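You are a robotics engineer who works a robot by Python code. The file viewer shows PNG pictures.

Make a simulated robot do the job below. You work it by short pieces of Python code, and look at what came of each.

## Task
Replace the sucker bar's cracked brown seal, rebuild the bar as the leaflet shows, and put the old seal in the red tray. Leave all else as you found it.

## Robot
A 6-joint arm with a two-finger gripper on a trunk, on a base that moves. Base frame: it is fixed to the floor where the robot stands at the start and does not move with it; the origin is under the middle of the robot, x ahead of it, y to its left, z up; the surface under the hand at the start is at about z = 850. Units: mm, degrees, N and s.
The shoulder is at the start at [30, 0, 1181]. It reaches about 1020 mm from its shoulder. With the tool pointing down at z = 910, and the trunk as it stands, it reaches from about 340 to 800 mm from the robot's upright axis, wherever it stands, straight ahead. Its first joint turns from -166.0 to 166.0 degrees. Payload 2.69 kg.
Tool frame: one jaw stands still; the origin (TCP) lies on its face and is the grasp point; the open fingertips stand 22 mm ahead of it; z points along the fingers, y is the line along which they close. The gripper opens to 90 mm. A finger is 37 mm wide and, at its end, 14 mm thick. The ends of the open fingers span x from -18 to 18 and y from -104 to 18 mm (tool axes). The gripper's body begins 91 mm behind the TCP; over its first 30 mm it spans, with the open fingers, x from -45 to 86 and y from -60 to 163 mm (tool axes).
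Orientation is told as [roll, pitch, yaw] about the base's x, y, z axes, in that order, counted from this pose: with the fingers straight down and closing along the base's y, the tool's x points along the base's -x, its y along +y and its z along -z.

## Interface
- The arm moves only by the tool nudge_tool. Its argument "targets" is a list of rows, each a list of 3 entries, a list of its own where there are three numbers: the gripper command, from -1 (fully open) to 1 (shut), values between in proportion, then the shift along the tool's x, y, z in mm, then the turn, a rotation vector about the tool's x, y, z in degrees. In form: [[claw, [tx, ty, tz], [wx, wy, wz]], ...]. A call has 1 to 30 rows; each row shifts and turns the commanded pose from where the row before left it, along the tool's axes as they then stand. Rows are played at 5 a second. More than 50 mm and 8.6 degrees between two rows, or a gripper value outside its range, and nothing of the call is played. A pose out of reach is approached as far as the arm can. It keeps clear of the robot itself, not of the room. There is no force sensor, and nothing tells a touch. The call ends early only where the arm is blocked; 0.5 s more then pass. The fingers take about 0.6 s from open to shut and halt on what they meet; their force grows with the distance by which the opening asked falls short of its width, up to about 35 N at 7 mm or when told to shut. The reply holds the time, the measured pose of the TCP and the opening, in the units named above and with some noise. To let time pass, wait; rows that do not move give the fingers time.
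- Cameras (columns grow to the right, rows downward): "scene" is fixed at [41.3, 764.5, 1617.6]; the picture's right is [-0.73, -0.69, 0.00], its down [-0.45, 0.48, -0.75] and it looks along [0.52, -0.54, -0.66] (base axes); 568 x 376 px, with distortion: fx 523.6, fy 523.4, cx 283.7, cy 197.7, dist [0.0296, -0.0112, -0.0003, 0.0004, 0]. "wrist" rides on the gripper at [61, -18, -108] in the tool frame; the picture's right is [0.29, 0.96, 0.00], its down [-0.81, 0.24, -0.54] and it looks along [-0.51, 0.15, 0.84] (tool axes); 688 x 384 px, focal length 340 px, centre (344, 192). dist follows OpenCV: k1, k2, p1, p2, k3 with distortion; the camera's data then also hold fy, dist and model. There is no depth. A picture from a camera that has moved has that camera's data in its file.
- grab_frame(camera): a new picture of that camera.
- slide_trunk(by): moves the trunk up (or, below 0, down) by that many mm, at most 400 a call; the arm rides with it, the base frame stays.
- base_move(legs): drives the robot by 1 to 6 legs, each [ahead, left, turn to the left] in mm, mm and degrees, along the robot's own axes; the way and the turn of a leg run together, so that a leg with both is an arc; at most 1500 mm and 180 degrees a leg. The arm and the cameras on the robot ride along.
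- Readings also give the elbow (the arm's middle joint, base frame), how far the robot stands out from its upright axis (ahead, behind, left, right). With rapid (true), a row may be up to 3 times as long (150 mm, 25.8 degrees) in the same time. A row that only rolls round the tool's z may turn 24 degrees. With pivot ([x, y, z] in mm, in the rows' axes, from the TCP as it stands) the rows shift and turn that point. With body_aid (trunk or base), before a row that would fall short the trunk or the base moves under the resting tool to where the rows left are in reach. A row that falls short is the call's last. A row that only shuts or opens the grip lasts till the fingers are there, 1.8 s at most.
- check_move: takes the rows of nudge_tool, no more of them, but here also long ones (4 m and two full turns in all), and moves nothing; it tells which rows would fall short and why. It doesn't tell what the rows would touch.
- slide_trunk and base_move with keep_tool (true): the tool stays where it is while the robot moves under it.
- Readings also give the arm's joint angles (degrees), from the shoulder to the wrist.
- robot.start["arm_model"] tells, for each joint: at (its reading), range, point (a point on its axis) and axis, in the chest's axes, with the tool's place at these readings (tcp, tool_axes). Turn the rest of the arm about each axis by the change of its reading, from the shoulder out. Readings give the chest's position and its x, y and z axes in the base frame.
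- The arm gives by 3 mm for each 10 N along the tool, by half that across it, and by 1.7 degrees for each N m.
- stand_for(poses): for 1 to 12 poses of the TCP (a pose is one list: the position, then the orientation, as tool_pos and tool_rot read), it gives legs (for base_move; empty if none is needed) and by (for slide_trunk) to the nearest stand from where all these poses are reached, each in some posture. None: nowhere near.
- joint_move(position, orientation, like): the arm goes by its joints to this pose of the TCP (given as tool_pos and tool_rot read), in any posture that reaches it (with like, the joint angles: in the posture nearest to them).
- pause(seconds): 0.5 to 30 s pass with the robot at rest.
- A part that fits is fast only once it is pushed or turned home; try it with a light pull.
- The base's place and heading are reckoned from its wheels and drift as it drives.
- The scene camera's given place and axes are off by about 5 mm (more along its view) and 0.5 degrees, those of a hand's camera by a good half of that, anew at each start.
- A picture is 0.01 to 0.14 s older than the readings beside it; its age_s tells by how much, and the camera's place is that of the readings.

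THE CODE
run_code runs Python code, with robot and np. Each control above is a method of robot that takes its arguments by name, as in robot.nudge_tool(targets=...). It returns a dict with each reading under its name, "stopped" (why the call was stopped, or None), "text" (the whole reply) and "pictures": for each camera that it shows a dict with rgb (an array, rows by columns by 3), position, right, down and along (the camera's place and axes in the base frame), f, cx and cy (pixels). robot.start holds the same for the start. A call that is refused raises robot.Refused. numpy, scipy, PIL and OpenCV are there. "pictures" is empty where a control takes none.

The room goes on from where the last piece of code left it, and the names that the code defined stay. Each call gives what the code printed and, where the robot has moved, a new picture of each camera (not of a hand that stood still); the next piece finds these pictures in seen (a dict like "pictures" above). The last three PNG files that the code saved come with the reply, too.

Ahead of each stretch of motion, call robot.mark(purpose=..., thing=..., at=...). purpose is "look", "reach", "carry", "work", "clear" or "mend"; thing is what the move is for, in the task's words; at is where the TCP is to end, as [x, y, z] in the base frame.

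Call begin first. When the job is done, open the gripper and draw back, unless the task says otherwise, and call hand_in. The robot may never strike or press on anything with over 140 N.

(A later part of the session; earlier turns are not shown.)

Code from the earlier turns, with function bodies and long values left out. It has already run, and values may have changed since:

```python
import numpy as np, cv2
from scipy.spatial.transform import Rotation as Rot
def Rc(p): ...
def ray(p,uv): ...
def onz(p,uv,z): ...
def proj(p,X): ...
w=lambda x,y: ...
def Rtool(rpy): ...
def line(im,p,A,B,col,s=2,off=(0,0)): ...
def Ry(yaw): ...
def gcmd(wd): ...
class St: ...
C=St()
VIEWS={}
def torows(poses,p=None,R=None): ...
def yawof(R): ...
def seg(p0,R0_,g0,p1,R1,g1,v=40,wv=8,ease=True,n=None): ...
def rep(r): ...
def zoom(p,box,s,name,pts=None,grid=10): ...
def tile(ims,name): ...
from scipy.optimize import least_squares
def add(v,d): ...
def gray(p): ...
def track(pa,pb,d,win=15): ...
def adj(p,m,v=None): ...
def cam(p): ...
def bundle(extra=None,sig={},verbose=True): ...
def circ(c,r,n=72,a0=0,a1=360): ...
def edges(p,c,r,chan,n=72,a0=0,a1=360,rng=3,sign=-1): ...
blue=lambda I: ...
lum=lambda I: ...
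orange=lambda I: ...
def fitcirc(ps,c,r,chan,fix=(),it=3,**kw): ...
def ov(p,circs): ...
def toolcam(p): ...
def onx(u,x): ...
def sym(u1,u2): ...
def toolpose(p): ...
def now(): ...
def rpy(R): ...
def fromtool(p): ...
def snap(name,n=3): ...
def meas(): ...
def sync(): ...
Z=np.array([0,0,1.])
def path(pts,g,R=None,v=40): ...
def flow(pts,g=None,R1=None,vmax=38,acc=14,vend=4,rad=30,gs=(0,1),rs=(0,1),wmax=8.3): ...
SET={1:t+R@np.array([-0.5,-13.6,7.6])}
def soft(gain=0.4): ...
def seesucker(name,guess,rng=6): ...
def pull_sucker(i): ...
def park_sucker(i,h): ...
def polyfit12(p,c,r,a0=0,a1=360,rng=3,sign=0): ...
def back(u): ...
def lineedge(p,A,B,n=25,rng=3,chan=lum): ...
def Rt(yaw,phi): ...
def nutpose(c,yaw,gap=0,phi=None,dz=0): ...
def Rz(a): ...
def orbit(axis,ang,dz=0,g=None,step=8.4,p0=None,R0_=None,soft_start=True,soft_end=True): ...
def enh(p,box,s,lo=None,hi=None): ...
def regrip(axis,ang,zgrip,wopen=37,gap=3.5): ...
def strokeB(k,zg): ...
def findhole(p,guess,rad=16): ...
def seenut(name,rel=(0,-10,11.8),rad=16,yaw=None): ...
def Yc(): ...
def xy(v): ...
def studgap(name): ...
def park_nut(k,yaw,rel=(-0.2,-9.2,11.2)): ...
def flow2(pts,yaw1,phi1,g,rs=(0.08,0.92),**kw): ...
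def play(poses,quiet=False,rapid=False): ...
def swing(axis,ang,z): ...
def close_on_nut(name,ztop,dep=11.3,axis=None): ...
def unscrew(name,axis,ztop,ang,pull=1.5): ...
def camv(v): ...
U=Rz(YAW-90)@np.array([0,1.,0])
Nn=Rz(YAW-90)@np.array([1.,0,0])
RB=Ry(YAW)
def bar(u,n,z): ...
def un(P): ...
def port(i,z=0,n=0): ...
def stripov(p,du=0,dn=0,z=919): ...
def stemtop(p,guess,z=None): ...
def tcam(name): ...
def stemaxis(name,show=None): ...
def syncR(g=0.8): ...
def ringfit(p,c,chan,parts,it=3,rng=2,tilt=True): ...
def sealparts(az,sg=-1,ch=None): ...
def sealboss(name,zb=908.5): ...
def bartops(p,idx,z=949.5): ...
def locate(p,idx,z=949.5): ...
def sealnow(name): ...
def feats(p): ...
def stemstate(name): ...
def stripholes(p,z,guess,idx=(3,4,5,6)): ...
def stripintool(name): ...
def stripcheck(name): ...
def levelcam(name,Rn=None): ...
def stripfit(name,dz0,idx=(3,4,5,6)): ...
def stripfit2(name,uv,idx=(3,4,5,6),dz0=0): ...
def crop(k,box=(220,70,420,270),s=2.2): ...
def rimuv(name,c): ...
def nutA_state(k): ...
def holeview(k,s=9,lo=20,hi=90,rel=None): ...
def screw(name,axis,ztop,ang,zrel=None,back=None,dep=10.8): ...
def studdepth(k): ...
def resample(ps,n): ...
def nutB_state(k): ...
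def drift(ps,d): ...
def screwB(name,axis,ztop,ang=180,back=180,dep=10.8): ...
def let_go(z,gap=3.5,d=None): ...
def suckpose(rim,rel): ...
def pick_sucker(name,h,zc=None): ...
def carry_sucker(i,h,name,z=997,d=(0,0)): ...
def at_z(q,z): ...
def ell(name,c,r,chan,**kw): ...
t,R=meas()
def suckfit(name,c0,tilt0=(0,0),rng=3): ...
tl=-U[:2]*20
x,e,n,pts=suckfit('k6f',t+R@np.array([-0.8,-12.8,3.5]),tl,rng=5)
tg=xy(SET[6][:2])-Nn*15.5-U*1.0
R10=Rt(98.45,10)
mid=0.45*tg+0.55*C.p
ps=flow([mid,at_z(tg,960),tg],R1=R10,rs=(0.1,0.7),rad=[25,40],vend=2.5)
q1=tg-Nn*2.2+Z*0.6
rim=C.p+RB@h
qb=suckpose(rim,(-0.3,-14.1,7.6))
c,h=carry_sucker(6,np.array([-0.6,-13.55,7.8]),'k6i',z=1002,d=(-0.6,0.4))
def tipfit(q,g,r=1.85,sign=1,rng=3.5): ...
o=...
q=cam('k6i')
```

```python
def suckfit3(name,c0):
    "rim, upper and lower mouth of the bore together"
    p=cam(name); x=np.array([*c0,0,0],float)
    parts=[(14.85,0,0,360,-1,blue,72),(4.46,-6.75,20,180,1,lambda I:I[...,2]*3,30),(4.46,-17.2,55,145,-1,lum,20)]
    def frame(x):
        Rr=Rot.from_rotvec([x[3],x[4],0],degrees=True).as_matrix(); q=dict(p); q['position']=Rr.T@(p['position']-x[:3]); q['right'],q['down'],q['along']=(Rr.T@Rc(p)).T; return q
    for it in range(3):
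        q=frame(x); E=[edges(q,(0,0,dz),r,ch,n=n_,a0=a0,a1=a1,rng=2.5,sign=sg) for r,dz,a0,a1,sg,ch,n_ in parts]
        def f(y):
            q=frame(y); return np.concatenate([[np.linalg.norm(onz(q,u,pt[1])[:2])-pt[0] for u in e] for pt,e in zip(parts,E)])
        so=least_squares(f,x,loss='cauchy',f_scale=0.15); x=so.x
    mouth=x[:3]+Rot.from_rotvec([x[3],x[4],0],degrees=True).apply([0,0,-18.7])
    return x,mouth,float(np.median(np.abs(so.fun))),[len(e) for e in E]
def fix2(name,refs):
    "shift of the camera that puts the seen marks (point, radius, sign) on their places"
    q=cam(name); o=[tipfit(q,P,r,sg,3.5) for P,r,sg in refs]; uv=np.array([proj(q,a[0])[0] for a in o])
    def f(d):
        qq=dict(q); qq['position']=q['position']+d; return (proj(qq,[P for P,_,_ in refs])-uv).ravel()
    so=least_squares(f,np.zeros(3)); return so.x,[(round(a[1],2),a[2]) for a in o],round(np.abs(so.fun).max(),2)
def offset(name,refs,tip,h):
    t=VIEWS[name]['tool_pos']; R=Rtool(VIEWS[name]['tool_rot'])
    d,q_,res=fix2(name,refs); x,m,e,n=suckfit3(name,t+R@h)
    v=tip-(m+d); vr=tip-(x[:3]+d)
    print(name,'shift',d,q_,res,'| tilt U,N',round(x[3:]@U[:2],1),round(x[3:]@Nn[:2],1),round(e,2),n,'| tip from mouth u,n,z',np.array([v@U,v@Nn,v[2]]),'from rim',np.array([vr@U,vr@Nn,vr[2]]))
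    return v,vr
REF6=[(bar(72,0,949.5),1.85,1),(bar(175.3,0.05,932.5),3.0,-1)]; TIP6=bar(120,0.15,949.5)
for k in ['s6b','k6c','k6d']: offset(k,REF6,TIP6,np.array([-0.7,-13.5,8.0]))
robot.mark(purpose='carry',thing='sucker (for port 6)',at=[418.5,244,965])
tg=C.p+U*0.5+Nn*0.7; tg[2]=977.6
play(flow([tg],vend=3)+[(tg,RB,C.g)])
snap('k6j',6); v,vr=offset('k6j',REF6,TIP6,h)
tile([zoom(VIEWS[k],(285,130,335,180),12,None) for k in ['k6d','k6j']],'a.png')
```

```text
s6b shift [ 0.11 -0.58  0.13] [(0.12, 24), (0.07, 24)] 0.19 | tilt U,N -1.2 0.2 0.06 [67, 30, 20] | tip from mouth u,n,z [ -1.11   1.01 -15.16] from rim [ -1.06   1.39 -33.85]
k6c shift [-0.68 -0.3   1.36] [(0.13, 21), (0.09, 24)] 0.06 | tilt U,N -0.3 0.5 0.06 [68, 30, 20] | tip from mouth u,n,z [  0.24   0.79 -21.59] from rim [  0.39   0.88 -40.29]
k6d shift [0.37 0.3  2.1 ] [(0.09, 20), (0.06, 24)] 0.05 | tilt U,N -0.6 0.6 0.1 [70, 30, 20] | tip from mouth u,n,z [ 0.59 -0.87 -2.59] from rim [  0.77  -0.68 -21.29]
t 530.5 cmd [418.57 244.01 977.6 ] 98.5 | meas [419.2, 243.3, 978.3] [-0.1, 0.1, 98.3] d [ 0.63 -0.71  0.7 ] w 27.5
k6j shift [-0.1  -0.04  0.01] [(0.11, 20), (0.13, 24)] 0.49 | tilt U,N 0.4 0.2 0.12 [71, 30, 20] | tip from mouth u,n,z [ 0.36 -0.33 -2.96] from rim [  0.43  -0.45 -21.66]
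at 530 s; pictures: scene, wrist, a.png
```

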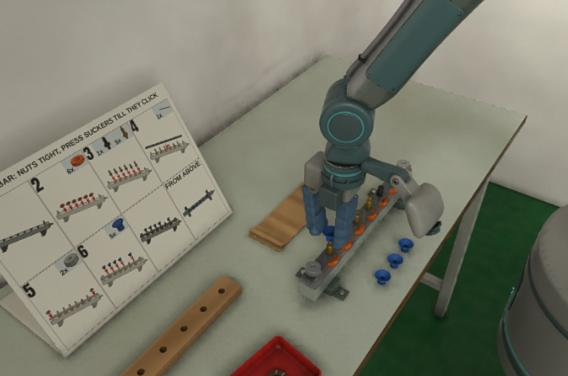

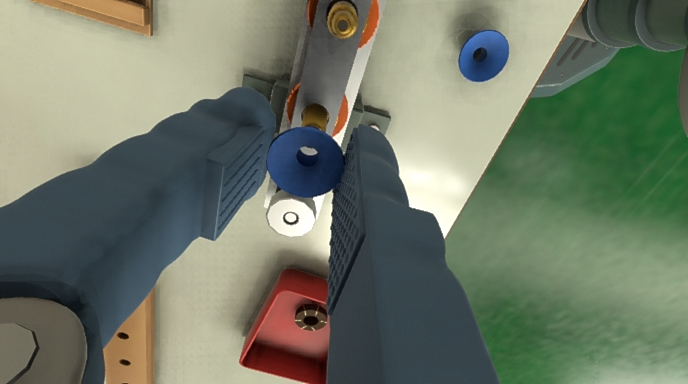

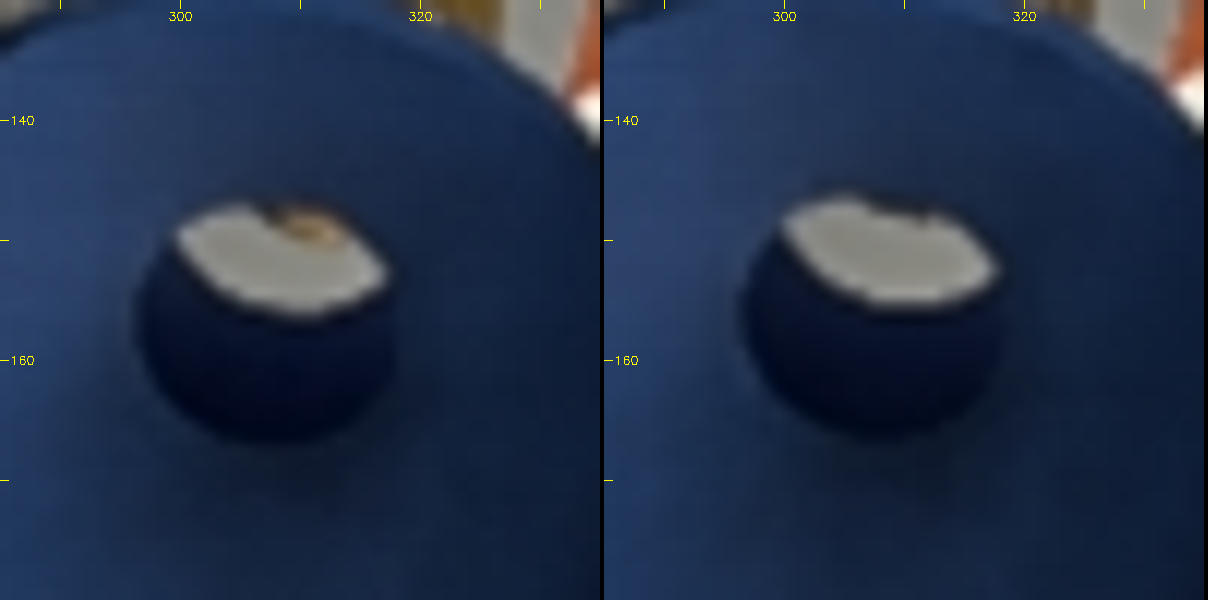

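```python
def borepic(k,refs,tip,h,s=14):
    t=VIEWS[k]['tool_pos']; R=Rtool(VIEWS[k]['tool_rot']); d,_,_=fix2(k,refs); q=cam(k); x,m,e,n=suckfit3(k,t+R@h)
    ax_=(m-x[:3])/18.7
    pts=np.vstack([proj(q,circ(tip-d,3.05,30)),proj(q,circ(x[:3]+ax_*17.2,4.46,40))])
    return zoom(VIEWS[k],(288,132,330,172),s,None,pts=pts)
q=cam('k6i'); o6=tipfit(q,port(6,949.5))[0]
tile([borepic('k6d',REF6,TIP6,h),borepic('k6j',REF6,TIP6,h),zoom(VIEWS['k6i'],(295,100,330,135),14,None,pts=proj(q,circ(o6,3.05,30)))],'a.png')
for k in ['k6d','k6j']:
    q=cam(k); print([ (un(a[0]),a[1:]) for a in [tipfit(q,P,r,sg) for P,r,sg in REF6]])
zoom(VIEWS['k6j'],(270,195,315,240),14,'b.png',pts=proj(q,circ(tipfit(q,*REF6[1])[0],3.0,30)))
```

```text
[(array([ 71.53,  -0.34, 949.5 ]), (0.09320208462352064, 20)), (array([173.45,  -0.33, 932.5 ]), (0.05760008541447381, 24))]
[(array([ 72.03,   0.23, 949.5 ]), (0.11360162182915412, 20)), (array([175.33,  -0.12, 932.5 ]), (0.1333033698715782, 24))]
at 530 s; pictures: a.png, b.png
```

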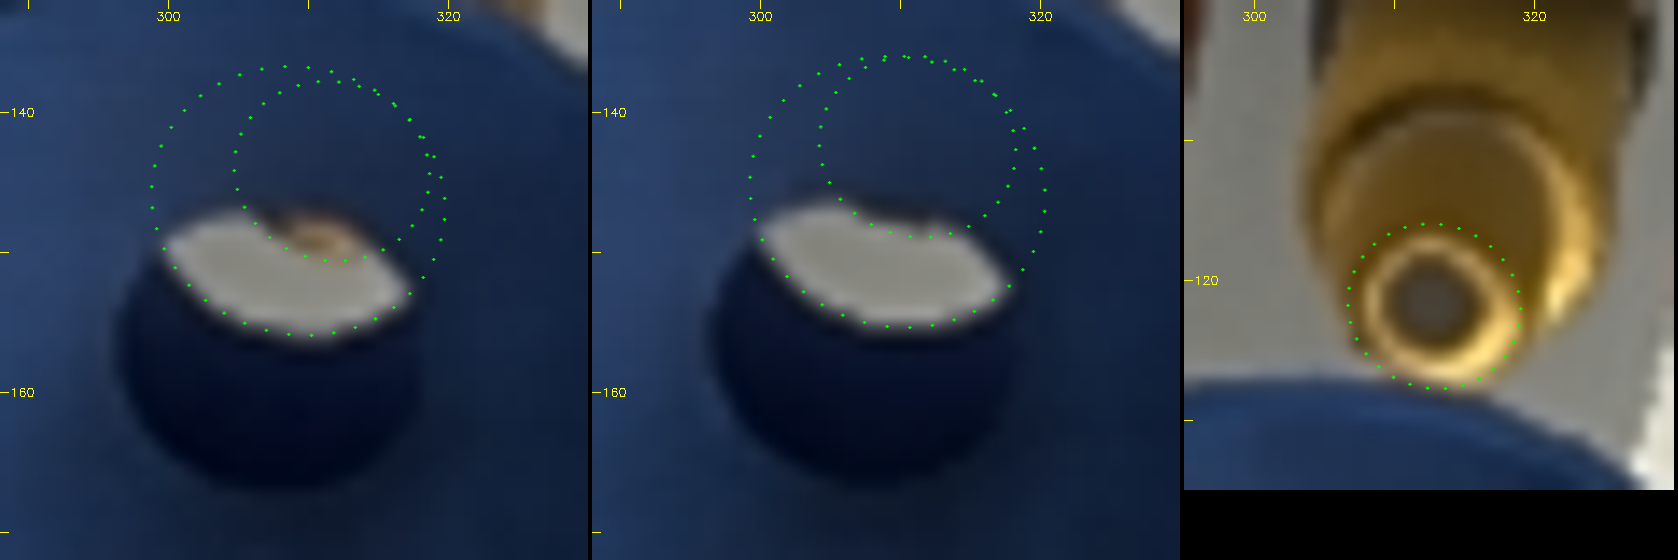

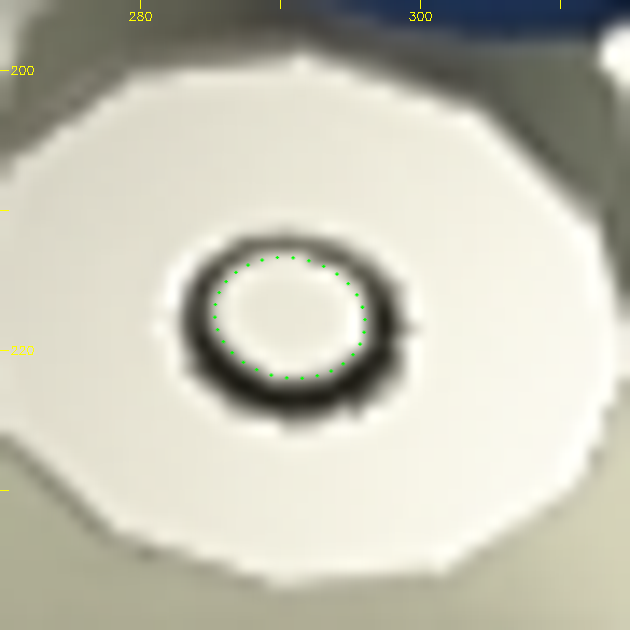

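```python
for k,i in [('s6a',6),('s5a',5),('s4a',4),('s3a',3),('g1b',1),('g1c',1)]:
    q=cam(k); x,e,n=fitcirc([q],port(i,957.5),14.85,blue,fix='r',rng=4); c=x[:3]
    g=c-Z*8; tp,e2,n2=tipfit(q,g); uv=proj(q,tp)[0]
    o,vv=ray(q,uv); 
    # depth under the rim at which the tip's ray passes the rim's axis
    zs=np.linspace(-12,-4,81); ds=[np.linalg.norm(onz(q,uv,c[2]+z)[:2]-c[:2]) for z in zs]; j=int(np.argmin(ds))
    s=f'{k} rim {un(c)} e {e:.2f} {n} tip {e2:.2f} {n2} below rim {zs[j]:.1f} side {(onz(q,uv,c[2]+zs[j])-c)@Nn:.2f}'
    if i==6:
        d,q_,res=fix2(k,REF6); s+=f' | fixed rim {un(c+d)} {q_} {res}'
    print(s)
```

```text
s6a rim [119.77   0.72 957.1 ] e 0.15 72 tip 0.04 24 below rim -9.1 side -0.22 | fixed rim [120.65   0.21 957.37] [(0.08, 24), (0.05, 24)] 0.07
s5a rim [ 71.27   0.18 957.7 ] e 0.14 72 tip 0.04 24 below rim -9.1 side -0.26
s4a rim [ 24.83  -0.08 957.94] e 0.15 72 tip 0.04 24 below rim -9.2 side -0.21
s3a rim [-24.86  -0.15 957.77] e 0.14 72 tip 0.05 24 below rim -9.1 side -0.23
g1b rim [-119.51    0.06  956.88] e 0.12 72 tip 0.06 24 below rim -9.4 side -0.22
g1c rim [-119.15   -2.4   957.32] e 0.25 69 tip 0.03 24 below rim -9.4 side 0.06
at 530 s; pictures: none, as the robot has not moved
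```

```python
BIAS=U*0.65+Nn*0.1
q0=C.p+U*1.0-Nn*0.25
play([(at_z(q0,z),RB,C.g) for z in (976.5,975,973.2,971.5)])
snap('k6k',6); v,vr=offset('k6k',REF6,TIP6,h)
tile([borepic('k6j',REF6,TIP6,h),borepic('k6k',REF6,TIP6,h)],'a.png')
```

```text
t 531.5 cmd [418.18 244.96 971.5 ] 98.5 | meas [419.4, 244.6, 971.7] [-0.1, 0.1, 98.3] d [ 1.22 -0.36  0.2 ] w 27.5
k6k shift [-0.06  0.25  1.22] [(0.09, 24), (0.08, 24)] 0.57 | tilt U,N 0.4 0.4 0.12 [67, 30, 20] | tip from mouth u,n,z [-1.29 -0.8   2.62] from rim [ -1.16  -0.92 -16.08]
at 532 s; pictures: scene, wrist, a.png
```

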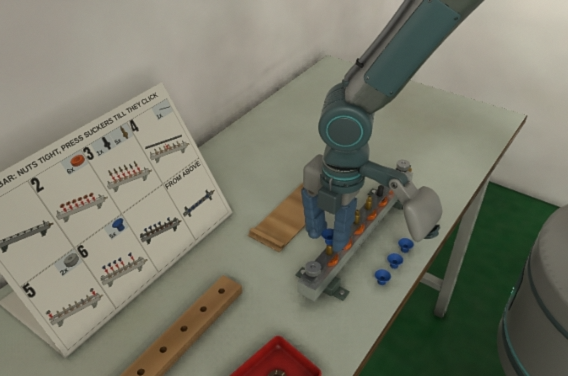

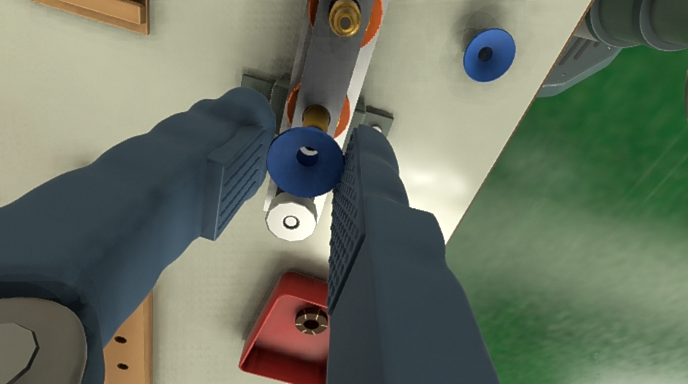

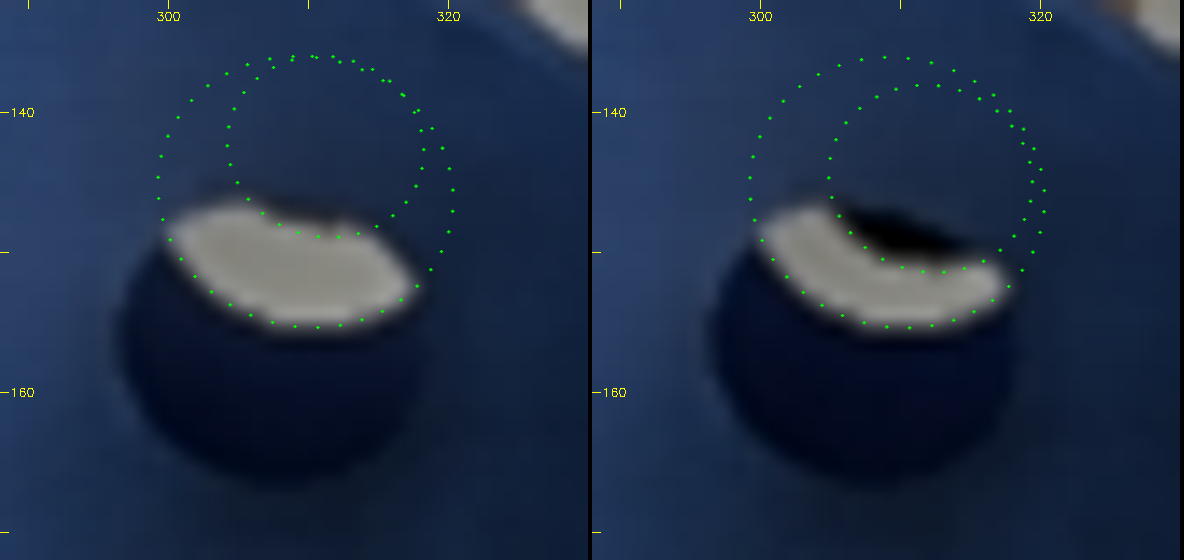

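```python
robot.mark(purpose='work',thing='sucker (port 6)',at=[418,244.5,964.5])
q0=C.p-U*0.55-Nn*0.6
play([(at_z(q0,z),RB,C.g) for z in (971.3,969.5,967.5)])
snap('k6l',6); v,vr=offset('k6l',REF6,TIP6,h)
tile([borepic('k6k',REF6,TIP6,h),borepic('k6l',REF6,TIP6,h)],'a.png')
```

```text
t 532.4 cmd [417.66 244.33 967.5 ] 98.5 | meas [417.7, 243.2, 967.0] [-0.1, 0.1, 98.3] d [ 0.04 -1.13 -0.5 ] w 27.5
k6l shift [ 0.66 -0.66  0.08] [(0.28, 18), (0.26, 14)] 1.37 | tilt U,N 1.5 0.6 0.14 [67, 30, 15] | tip from mouth u,n,z [0.73 0.74 8.65] from rim [  0.94   0.25 -10.04]
at 532 s; pictures: scene, wrist, a.png
```

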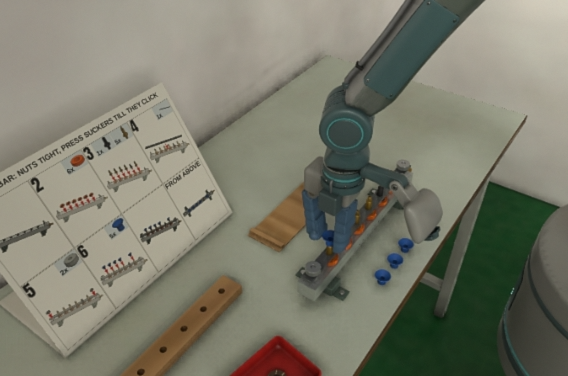

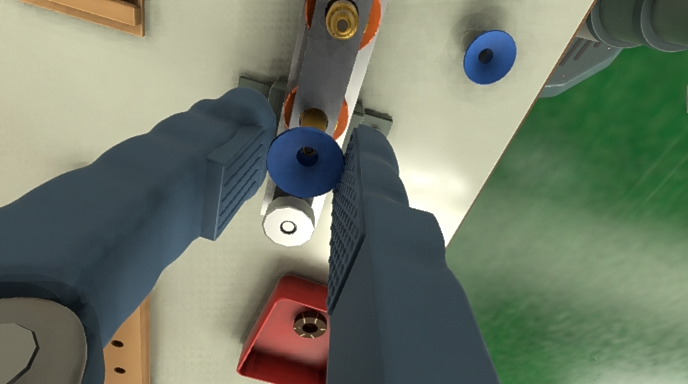

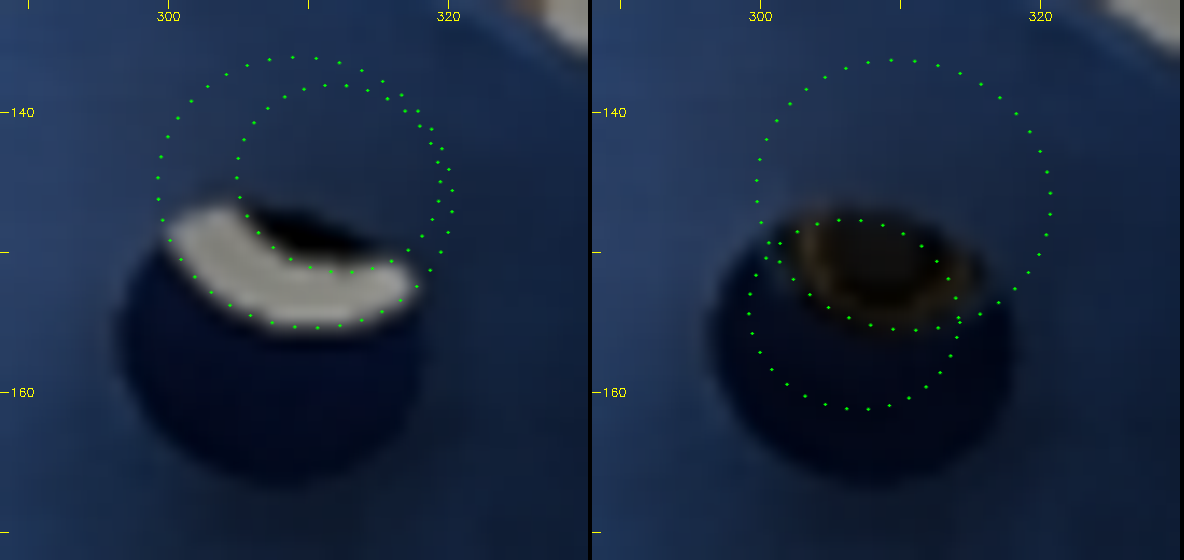

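```python
def seatdepth(k,h=None):
    q=cam(k); t=VIEWS[k]['tool_pos']; R=Rtool(VIEWS[k]['tool_rot'])
    x,e,n=fitcirc([q],t+R@(np.array([-0.5,-13.6,7.8]) if h is None else np.array(h)),14.85,blue,fix='r',rng=4); c=x[:3]
    best=None
    for dz in (-9,-10.5,-12):
        try:
            tp,e2,n2=fitcirc([q],c+Z*dz,1.85,lambda I:I[...,0]*4,fix='zr',rng=2.5,sign=1,n=24)
            if n2>=12 and (best is None or e2/n2<best[1]/best[2]): best=(tp[:3],e2,n2)
        except Exception: pass
    uv=proj(q,best[0])[0]; zs=np.linspace(-16,-4,121); ds=[np.linalg.norm(onz(q,uv,c[2]+z)[:2]-c[:2]) for z in zs]; j=int(np.argmin(ds))
    print(k,'rim in tool',R.T@(c-t),round(e,2),n,'tip uv',uv,round(best[1],2),best[2],'tip below rim',round(zs[j],1),'side',round((onz(q,uv,c[2]+zs[j])-c)@Nn,2),'w',VIEWS[k]['w'])
    return zs[j]
play([(at_z(C.p,z),RB,C.g) for z in (965,962,959.5,959.5)])
snap('k6m',6)
for k in ['g1c','k6l','k6m']: seatdepth(k)
tile([zoom(VIEWS[k],(265,100,355,205),6,None) for k in ['k6m','g1c']],'a.png')
```

```text
t 533.3 cmd [417.66 244.33 959.5 ] 98.5 | meas [418.5, 244.2, 963.9] [-0.3, 0.1, 98.2] d [ 0.84 -0.13  4.4 ] w 27.5
g1c rim in tool [ -0.99 -13.64   8.15] 0.25 69 tip uv [307.21 154.53] 0.03 24 tip below rim -9.4 side 0.07 w 27.9
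k6l rim in tool [ -0.24 -13.52   7.09] 0.22 67 tip uv [308.8 150. ] 0.09 24 tip below rim -13.4 side -0.0 w 27.5
k6m rim in tool [ -0.02 -13.63   7.  ] 0.25 68 tip uv [308.27 154.12] 0.03 24 tip below rim -9.2 side -0.18 w 27.5
at 533 s; pictures: scene, wrist, a.png
```

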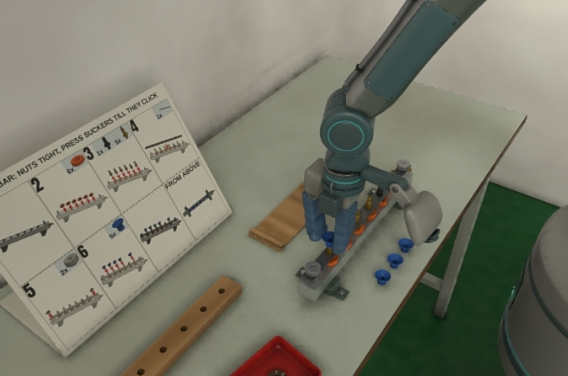

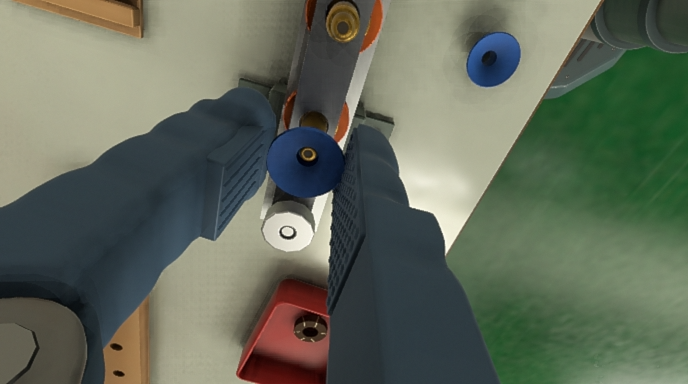

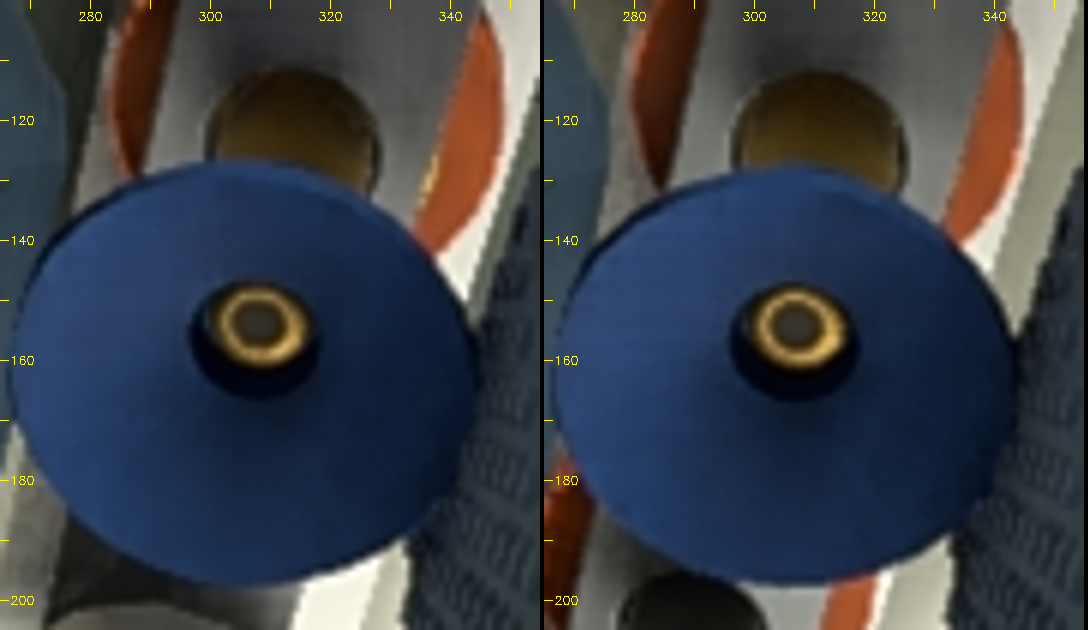

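```python
play([(at_z(C.p,z),RB,C.g) for z in (963,966.2,966.2)])
snap('k6n',6); seatdepth('k6n')
for k in ['k6m','k6n']:
    q=cam(k); print(k,[ (proj(q,a[0])[0],round(a[1],2),a[2]) for a in [tipfit(q,P,r,sg,5) for P,r,sg in REF6]])
tile([zoom(VIEWS[k],(265,100,355,245),5,None) for k in ['k6m','k6n']],'a.png')
```

```text
t 534.1 cmd [417.66 244.33 966.2 ] 98.5 | meas [418.5, 244.0, 964.3] [-0.1, 0.0, 98.1] d [ 0.84 -0.33 -1.9 ] w 27.5
k6n rim in tool [ -0.34 -13.6    7.3 ] 0.22 67 tip uv [308.23 154.09] 0.03 24 tip below rim -9.5 side -0.18 w 27.5
k6m [(array([342.95,  28.15]), 0.11, 24), (array([287.63, 231.78]), 0.08, 24)]
k6n [(array([343.02,  28.58]), 0.13, 24), (array([287.61, 231.58]), 0.07, 24)]
at 534 s; pictures: scene, wrist, a.png
```

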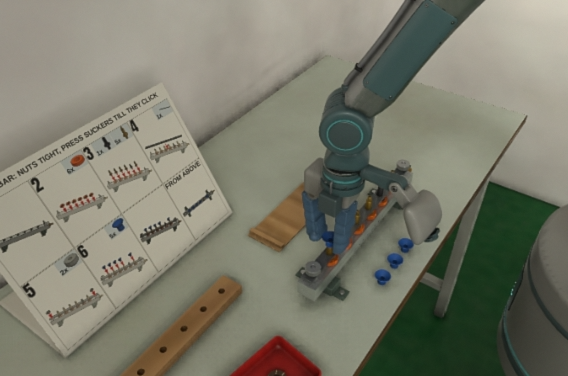

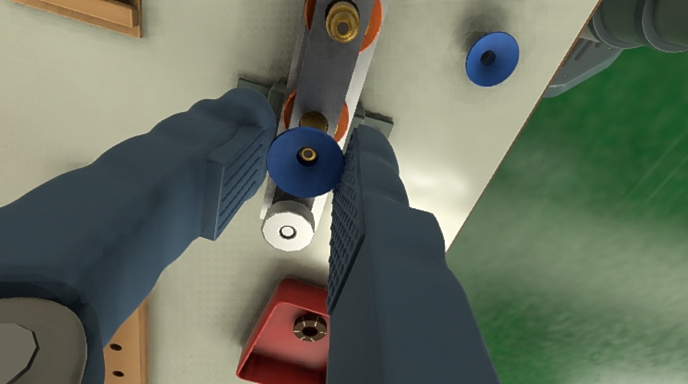

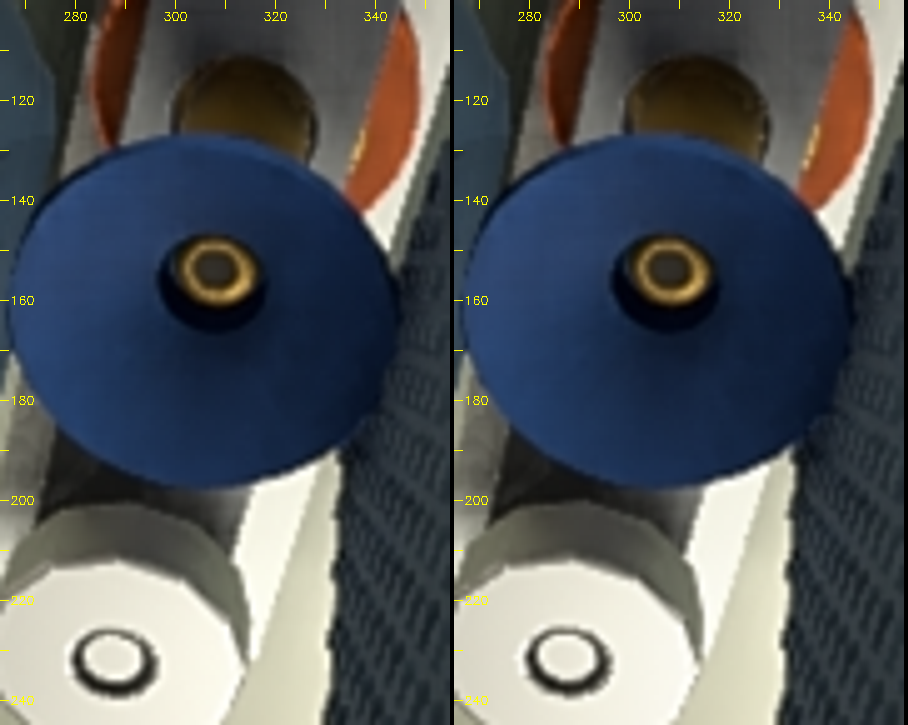

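```python
def tipfit2(q,g,r=1.85,sign=1,span=1.6,chan=None):
    best=None
    for du in (0,-span,span):
        for dn in (0,-span,span):
            try: x,e,n=fitcirc([q],g+U*du+Nn*dn,r,chan or lum,fix='zr',rng=2.5,sign=sign,n=24)
            except Exception: continue
            if n>=14 and np.isfinite(e):
                sc=(e+0.03)*(24/n)**3
                if best is None or sc<best[0]: best=(sc,x[:3],e,n)
    return best[1:]
def fix2(name,refs):
    q=cam(name); o=[tipfit2(q,P,r,sg) for P,r,sg in refs]; uv=np.array([proj(q,a[0])[0] for a in o])
    def f(d):
        qq=dict(q); qq['position']=q['position']+d; return (proj(qq,[P for P,_,_ in refs])-uv).ravel()
    so=least_squares(f,np.zeros(3)); return so.x,[(round(a[1],2),a[2]) for a in o],round(np.abs(so.fun).max(),2)
def next_sucker(prev,i,zn):
    q0=at_z(C.p,zn); q1=q0-Nn*3.3+Z*0.3
    robot.mark(purpose='clear',thing=f'sucker (port {prev})',at=[float(v) for v in at_z(q1,990)])
    play([(q0,RB,C.g),(q0,RB,gcmd(38)),(q1,RB,gcmd(41))],quiet=True); snap(f'k{prev}r',4)
    a=suckpose([*SET[i][:2],869.3],(0,-17.4,7.5))+xy([-1.2,0.3])
    robot.mark(purpose='reach',thing=f'sucker (for port {i})',at=[float(v) for v in suckpose([*SET[i][:2],869.3],(0,-14.2,7.5))])
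    ps=flow([at_z(q1,999),at_z(a,990),at_z(a,903)],g=gcmd(41),rad=[14,45])
    for q,R_,g_ in ps: print(un(q),end=' ')
    play(ps)
    return seesucker(f'k{i}a',[*SET[i][:2],869.3])
c,h=next_sucker(6,5,964.0)
seatdepth('k6r',(-0.3,-16.9,7.5))
zoom(VIEWS['k6r'],(230,90,380,250),5,'a.png')
```

```text
[120.83 -17.53 976.06] [116.85 -24.79 997.51] [ 99.34 -56.65 995.04] [ 81.86 -88.45 986.97] [  72.55 -105.39  957.78] [  72.03 -106.33  930.01] [  72.03 -106.33  911.73] [  72.03 -106.33  903.  ] t 537.4 cmd [333.74 182.52 903.  ] 98.5 | meas [335.5, 182.3, 902.7] [-0.2, 0.0, 98.1] d [ 1.76 -0.22 -0.3 ] w 40.6
k5a rim [352.21 186.03 868.67] err 0.06 72 in tool [ -1.33 -16.95  34.09]
k6r rim in tool [  0.4  -16.98   8.04] 0.15 72 tip uv [300.6  149.96] 0.03 24 tip below rim -9.1 side -0.22 w 40.6
at 537 s; pictures: scene, wrist, a.png
```

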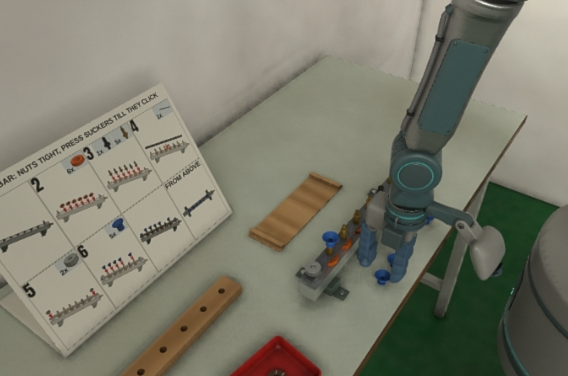

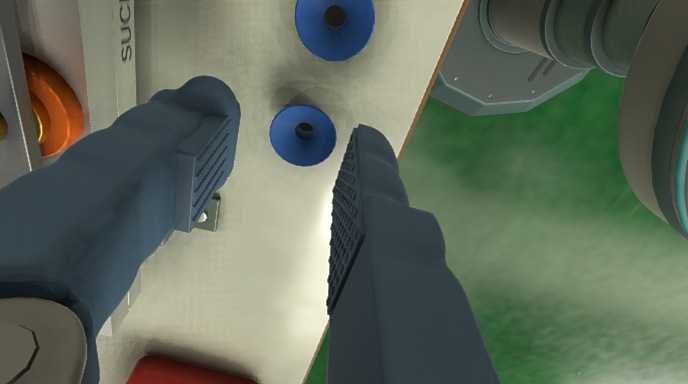

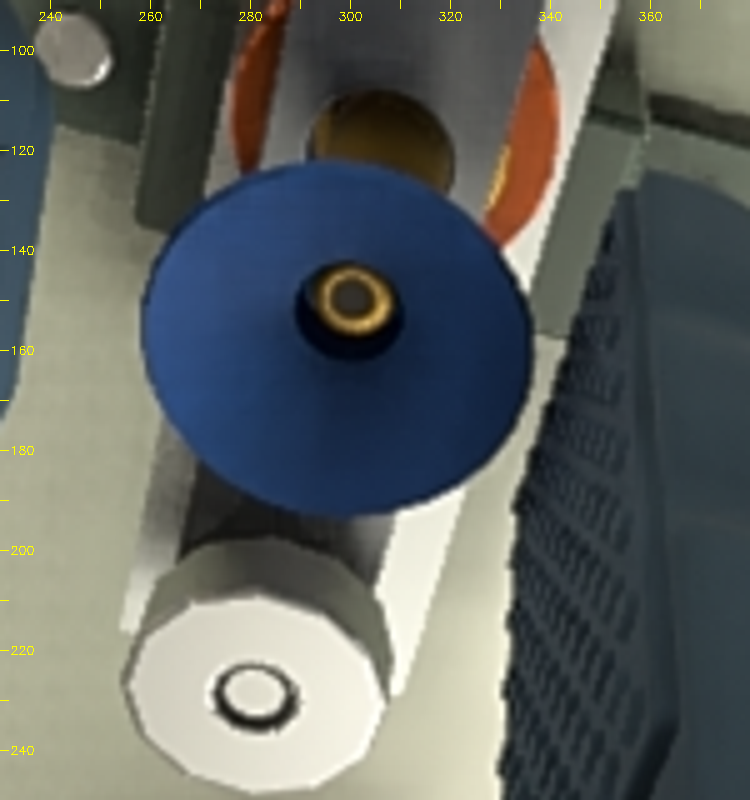

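```python
c,h=pick_sucker('k5b',h,zc=876.7)
c,h=carry_sucker(5,np.array([-0.6,-13.55,7.8]),'k5c',z=1002,d=(-0.5,0.9))
q=cam('k5c')
o=[tipfit2(q,port(4,949.5)),tipfit2(q,port(5,949.5)),tipfit2(q,bar(175.3,0.05,932.5),3.0,-1)]
print([(un(a)[:2],round(e,2),n) for a,e,n in o])
REF5=[(bar(24,0,949.5),1.85,1),(bar(175.3,0.05,932.5),3.0,-1)]; TIP5=bar(72,0,949.5)
v,vr=offset('k5c',REF5,TIP5,h); d,_,_=fix2('k5c',REF5); print('tip in fixed frame',un(onz({**q,'position':q['position']+d},proj(q,o[1][0])[0],949.5)))
zoom(VIEWS['k5c'],(220,0,400,300),3.3,'a.png',pts=ov(q,[(o[0][0],1.85),(o[1][0],1.85),(o[2][0],3.0)]))
```

```text
t 539.0 cmd [336.36 184.26 876.7 ] 98.5 | meas [337.0, 184.4, 875.7] [0.0, 0.1, 98.1] d [ 0.64  0.14 -1.  ] w 27.4
k5b rim [350.56 185.78 868.87] err 0.13 71 in tool [  0.53 -13.62   6.83]
[  73.36 -103.48  887.45] [  73.36 -103.48  910.38] [  73.34 -101.41  943.99] [ 73.19 -87.69 976.3 ] [ 72.9  -62.33 997.45] [  72.64  -38.33 1003.79] [  72.45  -21.86 1002.79] [  72.36  -13.91 1002.  ] t 541.0 cmd [ 425.11  196.43 1002.  ] 98.5 | meas [425.9, 196.1, 1001.9] [-0.3, -0.1, 98.2] d [ 0.79 -0.33 -0.1 ] w 27.4
k5c rim [439.35 197.93 994.53] err 0.17 60 in tool [  0.12 -13.53   7.44]
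[(array([24.41,  0.37]), 0.11, 24), (array([72.31,  0.08]), 0.09, 24), (array([175.5 ,  -0.08]), 0.1, 24)]
k5c shift [-0.17 -0.45  0.26] [(0.11, 24), (0.1, 24)] 0.51 | tilt U,N -0.1 0.5 0.09 [59, 30, 20] | tip from mouth u,n,z [  0.3   -0.11 -26.17] from rim [  0.47  -0.09 -44.87]
tip in fixed frame [ 71.99  -0.15 949.5 ]
at 541 s; pictures: scene, wrist, a.png
```

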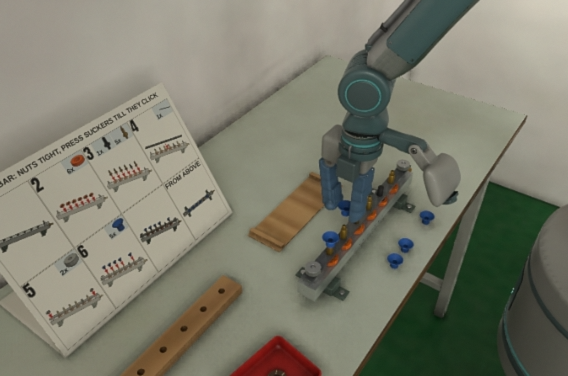

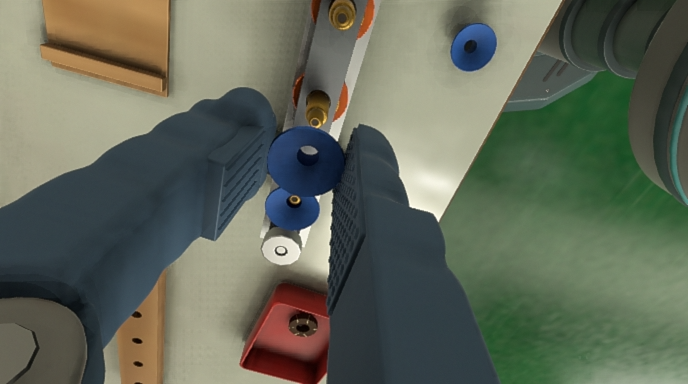

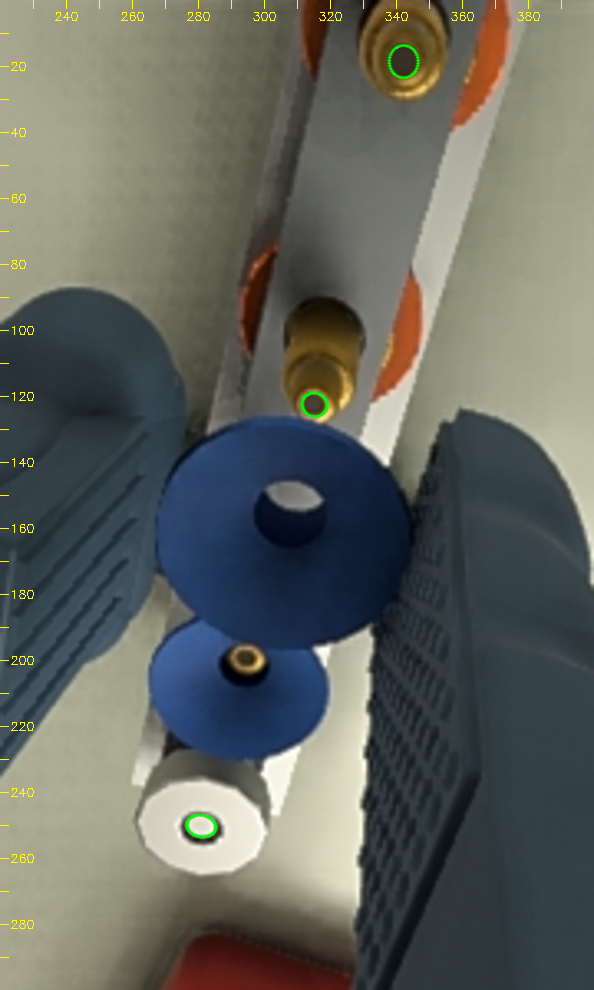

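```python
TIP5=bar(72,-0.15,949.5)
def hover(name,refs,tip,v,vr,h,gain=0.9):
    zs=C.p[2]+vr[2]+7.87
    e=(v+BIAS)*[1,1,0]
    tg=C.p+gain*e; tg[2]=zs+12.3
    play(flow([tg],vend=3)+[(tg,RB,C.g)])
    snap(name,6); v,vr=offset(name,refs,tip,h); e=v+BIAS; zs=C.p[2]+vr[2]+7.87
    print('true offset u,n',round(e@U,2),round(e@Nn,2),'seat z',round(zs,1)); return e*[1,1,0],zs
v=v-Nn*0.15
e,zs=hover('k5d',REF5,TIP5,v,vr,h)
tile([borepic('k5d',REF5,TIP5,h)],'a.png')
```

```text
t 542.1 cmd [424.83 197.26 977.3 ] 98.5 | meas [424.5, 197.2, 976.8] [-0.3, -0.1, 98.2] d [-0.33 -0.06 -0.5 ] w 27.4
k5d shift [ 0.99 -0.75  1.34] [(0.08, 24), (0.07, 24)] 0.7 | tilt U,N 0.1 0.3 0.1 [68, 30, 20] | tip from mouth u,n,z [-0.2  -0.13 -2.78] from rim [ -0.11  -0.16 -21.48]
true offset u,n 0.45 -0.03 seat z 963.7
at 542 s; pictures: scene, wrist, a.png
```

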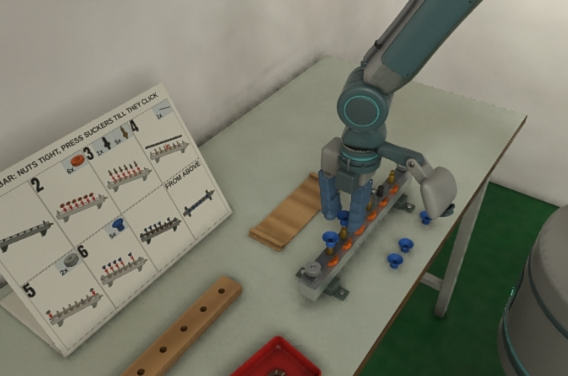

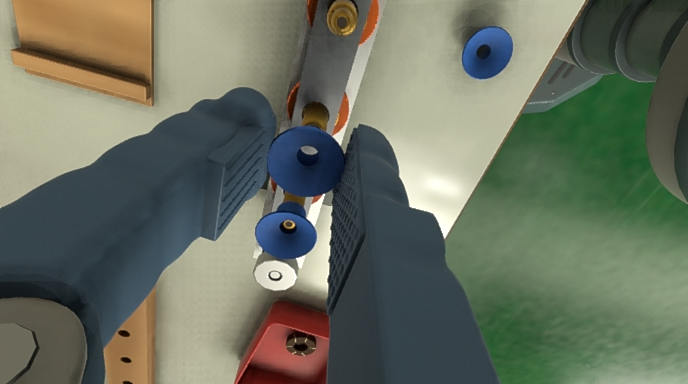

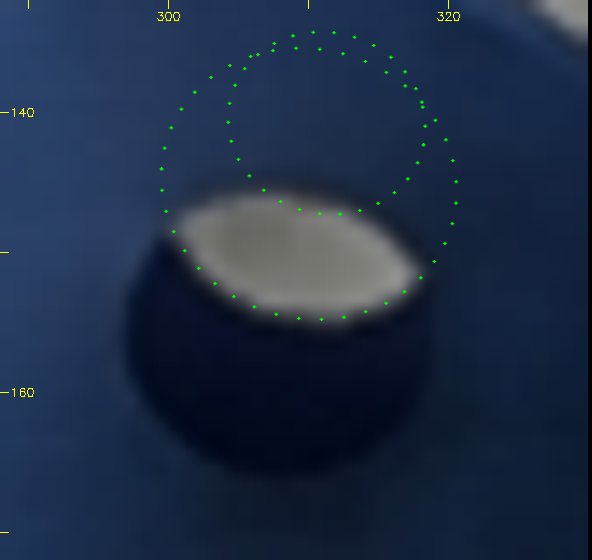

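```python
def enter(i,e,zs,gain=0.5):
    q0=C.p+gain*e
    robot.mark(purpose='work',thing=f'sucker (port {i})',at=[float(v) for v in at_z(q0,zs)])
    play([(at_z(q0,zs+dz),RB,C.g) for dz in (12,9.8,7.5,5)])
    snap(f'k{i}e',6)
    try: d=seatdepth(f'k{i}e',h)
    except Exception as ex: print('no tip',ex); d=None
    return d
d=enter(5,e,zs)
offset('k5e',REF5,TIP5,h)
zoom(VIEWS['k5e'],(265,100,355,205),6,'a.png')
```

```text
t 543.3 cmd [424.79 197.48 968.69] 98.5 | meas [425.6, 196.7, 967.7] [-0.3, -0.2, 98.2] d [ 0.81 -0.78 -0.99] w 27.4
k5e rim in tool [ -0.04 -13.47   7.22] 0.16 69 tip uv [309.67 150.33] 0.1 19 tip below rim -12.6 side -0.26 w 27.4
k5e shift [-0.12 -0.23  0.91] [(0.1, 24), (0.04, 24)] 0.71 | tilt U,N 0.8 1.7 0.14 [70, 30, 6] | tip from mouth u,n,z [-0.73  0.06  7.11] from rim [ -0.19  -0.21 -11.58]
at 543 s; pictures: scene, wrist, a.png
```

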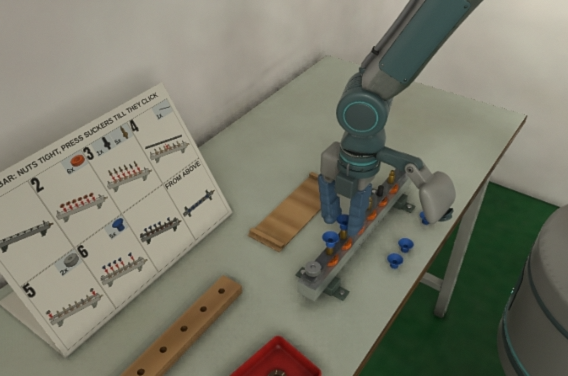

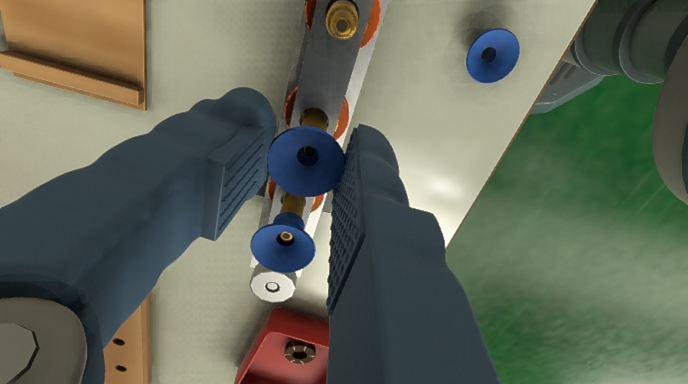

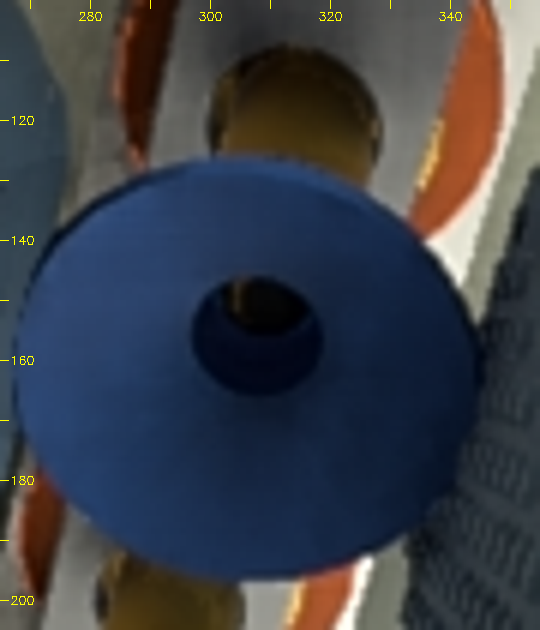

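```python
def press(i,zs):
    play([(at_z(C.p,zs+dz),RB,C.g) for dz in (1,-2.2,-4.8,-4.8)])
    snap(f'k{i}m',6); d1=seatdepth(f'k{i}m')
    assert d1>-9.9 and C.last['gripper_width']>27,'not home'
    play([(at_z(C.p,zs+dz),RB,C.g) for dz in (-1,2.3,2.3)])
    snap(f'k{i}n',6); d2=seatdepth(f'k{i}n')
    tile([zoom(VIEWS[k],(265,100,355,245),5,None) for k in [f'k{i}m',f'k{i}n']],'a.png'); return d1,d2
zs=964.6
press(5,zs)
```

```text
t 544.1 cmd [424.79 197.48 959.8 ] 98.5 | meas [425.1, 196.9, 963.7] [-0.3, -0.1, 98.2] d [ 0.31 -0.58  3.9 ] w 27.2
k5m rim in tool [  0.22 -13.47   7.01] 0.22 68 tip uv [308.57 153.5 ] 0.03 24 tip below rim -9.2 side -0.07 w 27.2
t 544.9 cmd [424.79 197.48 966.9 ] 98.5 | meas [425.2, 196.3, 967.7] [-0.3, -0.1, 98.2] d [ 0.41 -1.18  0.8 ] w 27.6
k5n rim in tool [  0.13 -13.47   6.95] 0.18 67 tip uv [310.15 150.71] 0.04 22 tip below rim -12.3 side -0.47 w 27.6
at 545 s; pictures: scene, wrist, a.png
```

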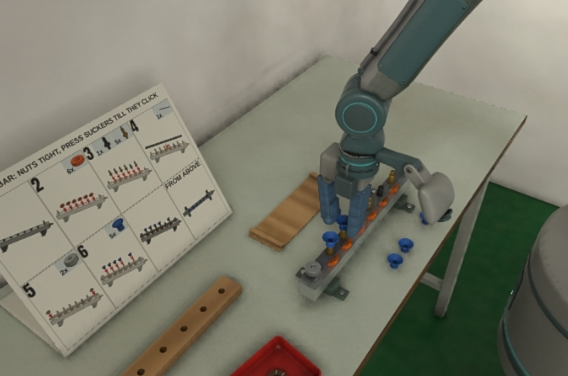

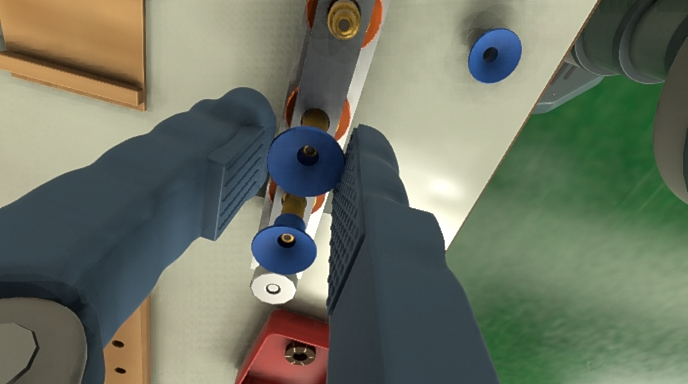

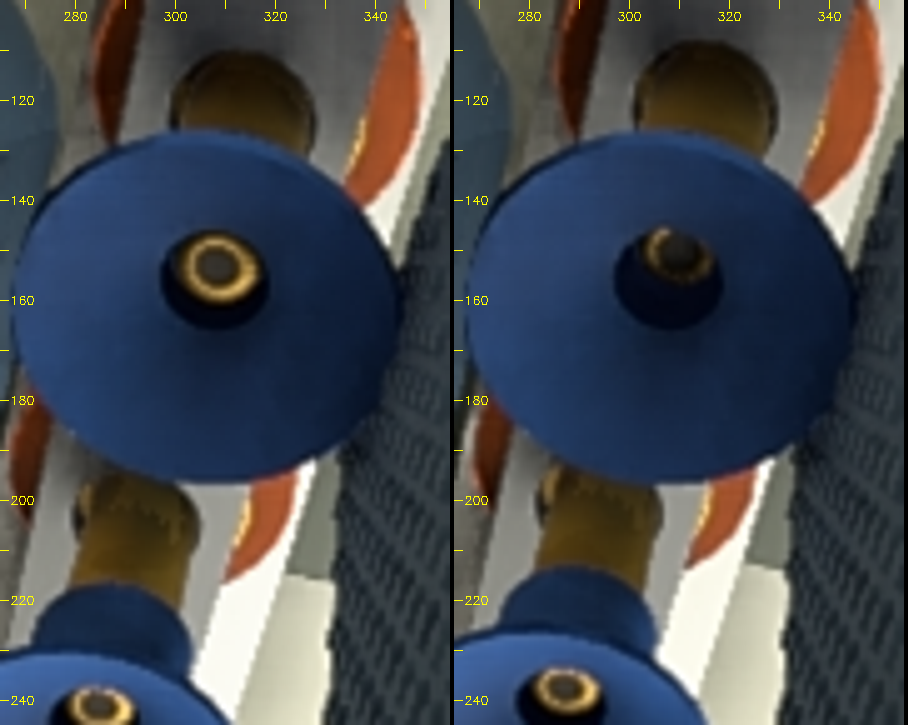

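```python
robot.mark(purpose='work',thing='sucker (port 5), press again',at=[424.8,197.5,964])
play([(at_z(C.p,z),RB,C.g) for z in (971,977,977)])
snap('k5o',6); v,vr=offset('k5o',REF5,TIP5,h); e=(v+BIAS)*[1,1,0]; zs=C.p[2]+vr[2]+7.87
print('true offset u,n',round(e@U,2),round(e@Nn,2),'seat z',round(zs,1))
tile([borepic('k5o',REF5,TIP5,h)],'a.png')
```

```text
t 545.7 cmd [424.79 197.48 977.  ] 98.5 | meas [425.7, 196.0, 976.1] [-0.3, -0.1, 98.2] d [ 0.91 -1.48 -0.9 ] w 27.6
k5o shift [0.03 0.9  0.94] [(0.07, 24), (0.09, 24)] 0.74 | tilt U,N -0.2 0.1 0.11 [66, 30, 20] | tip from mouth u,n,z [-0.73 -0.48 -1.4 ] from rim [ -0.69  -0.42 -20.1 ]
true offset u,n -0.08 -0.38 seat z 964.8
at 546 s; pictures: scene, wrist, a.png
```

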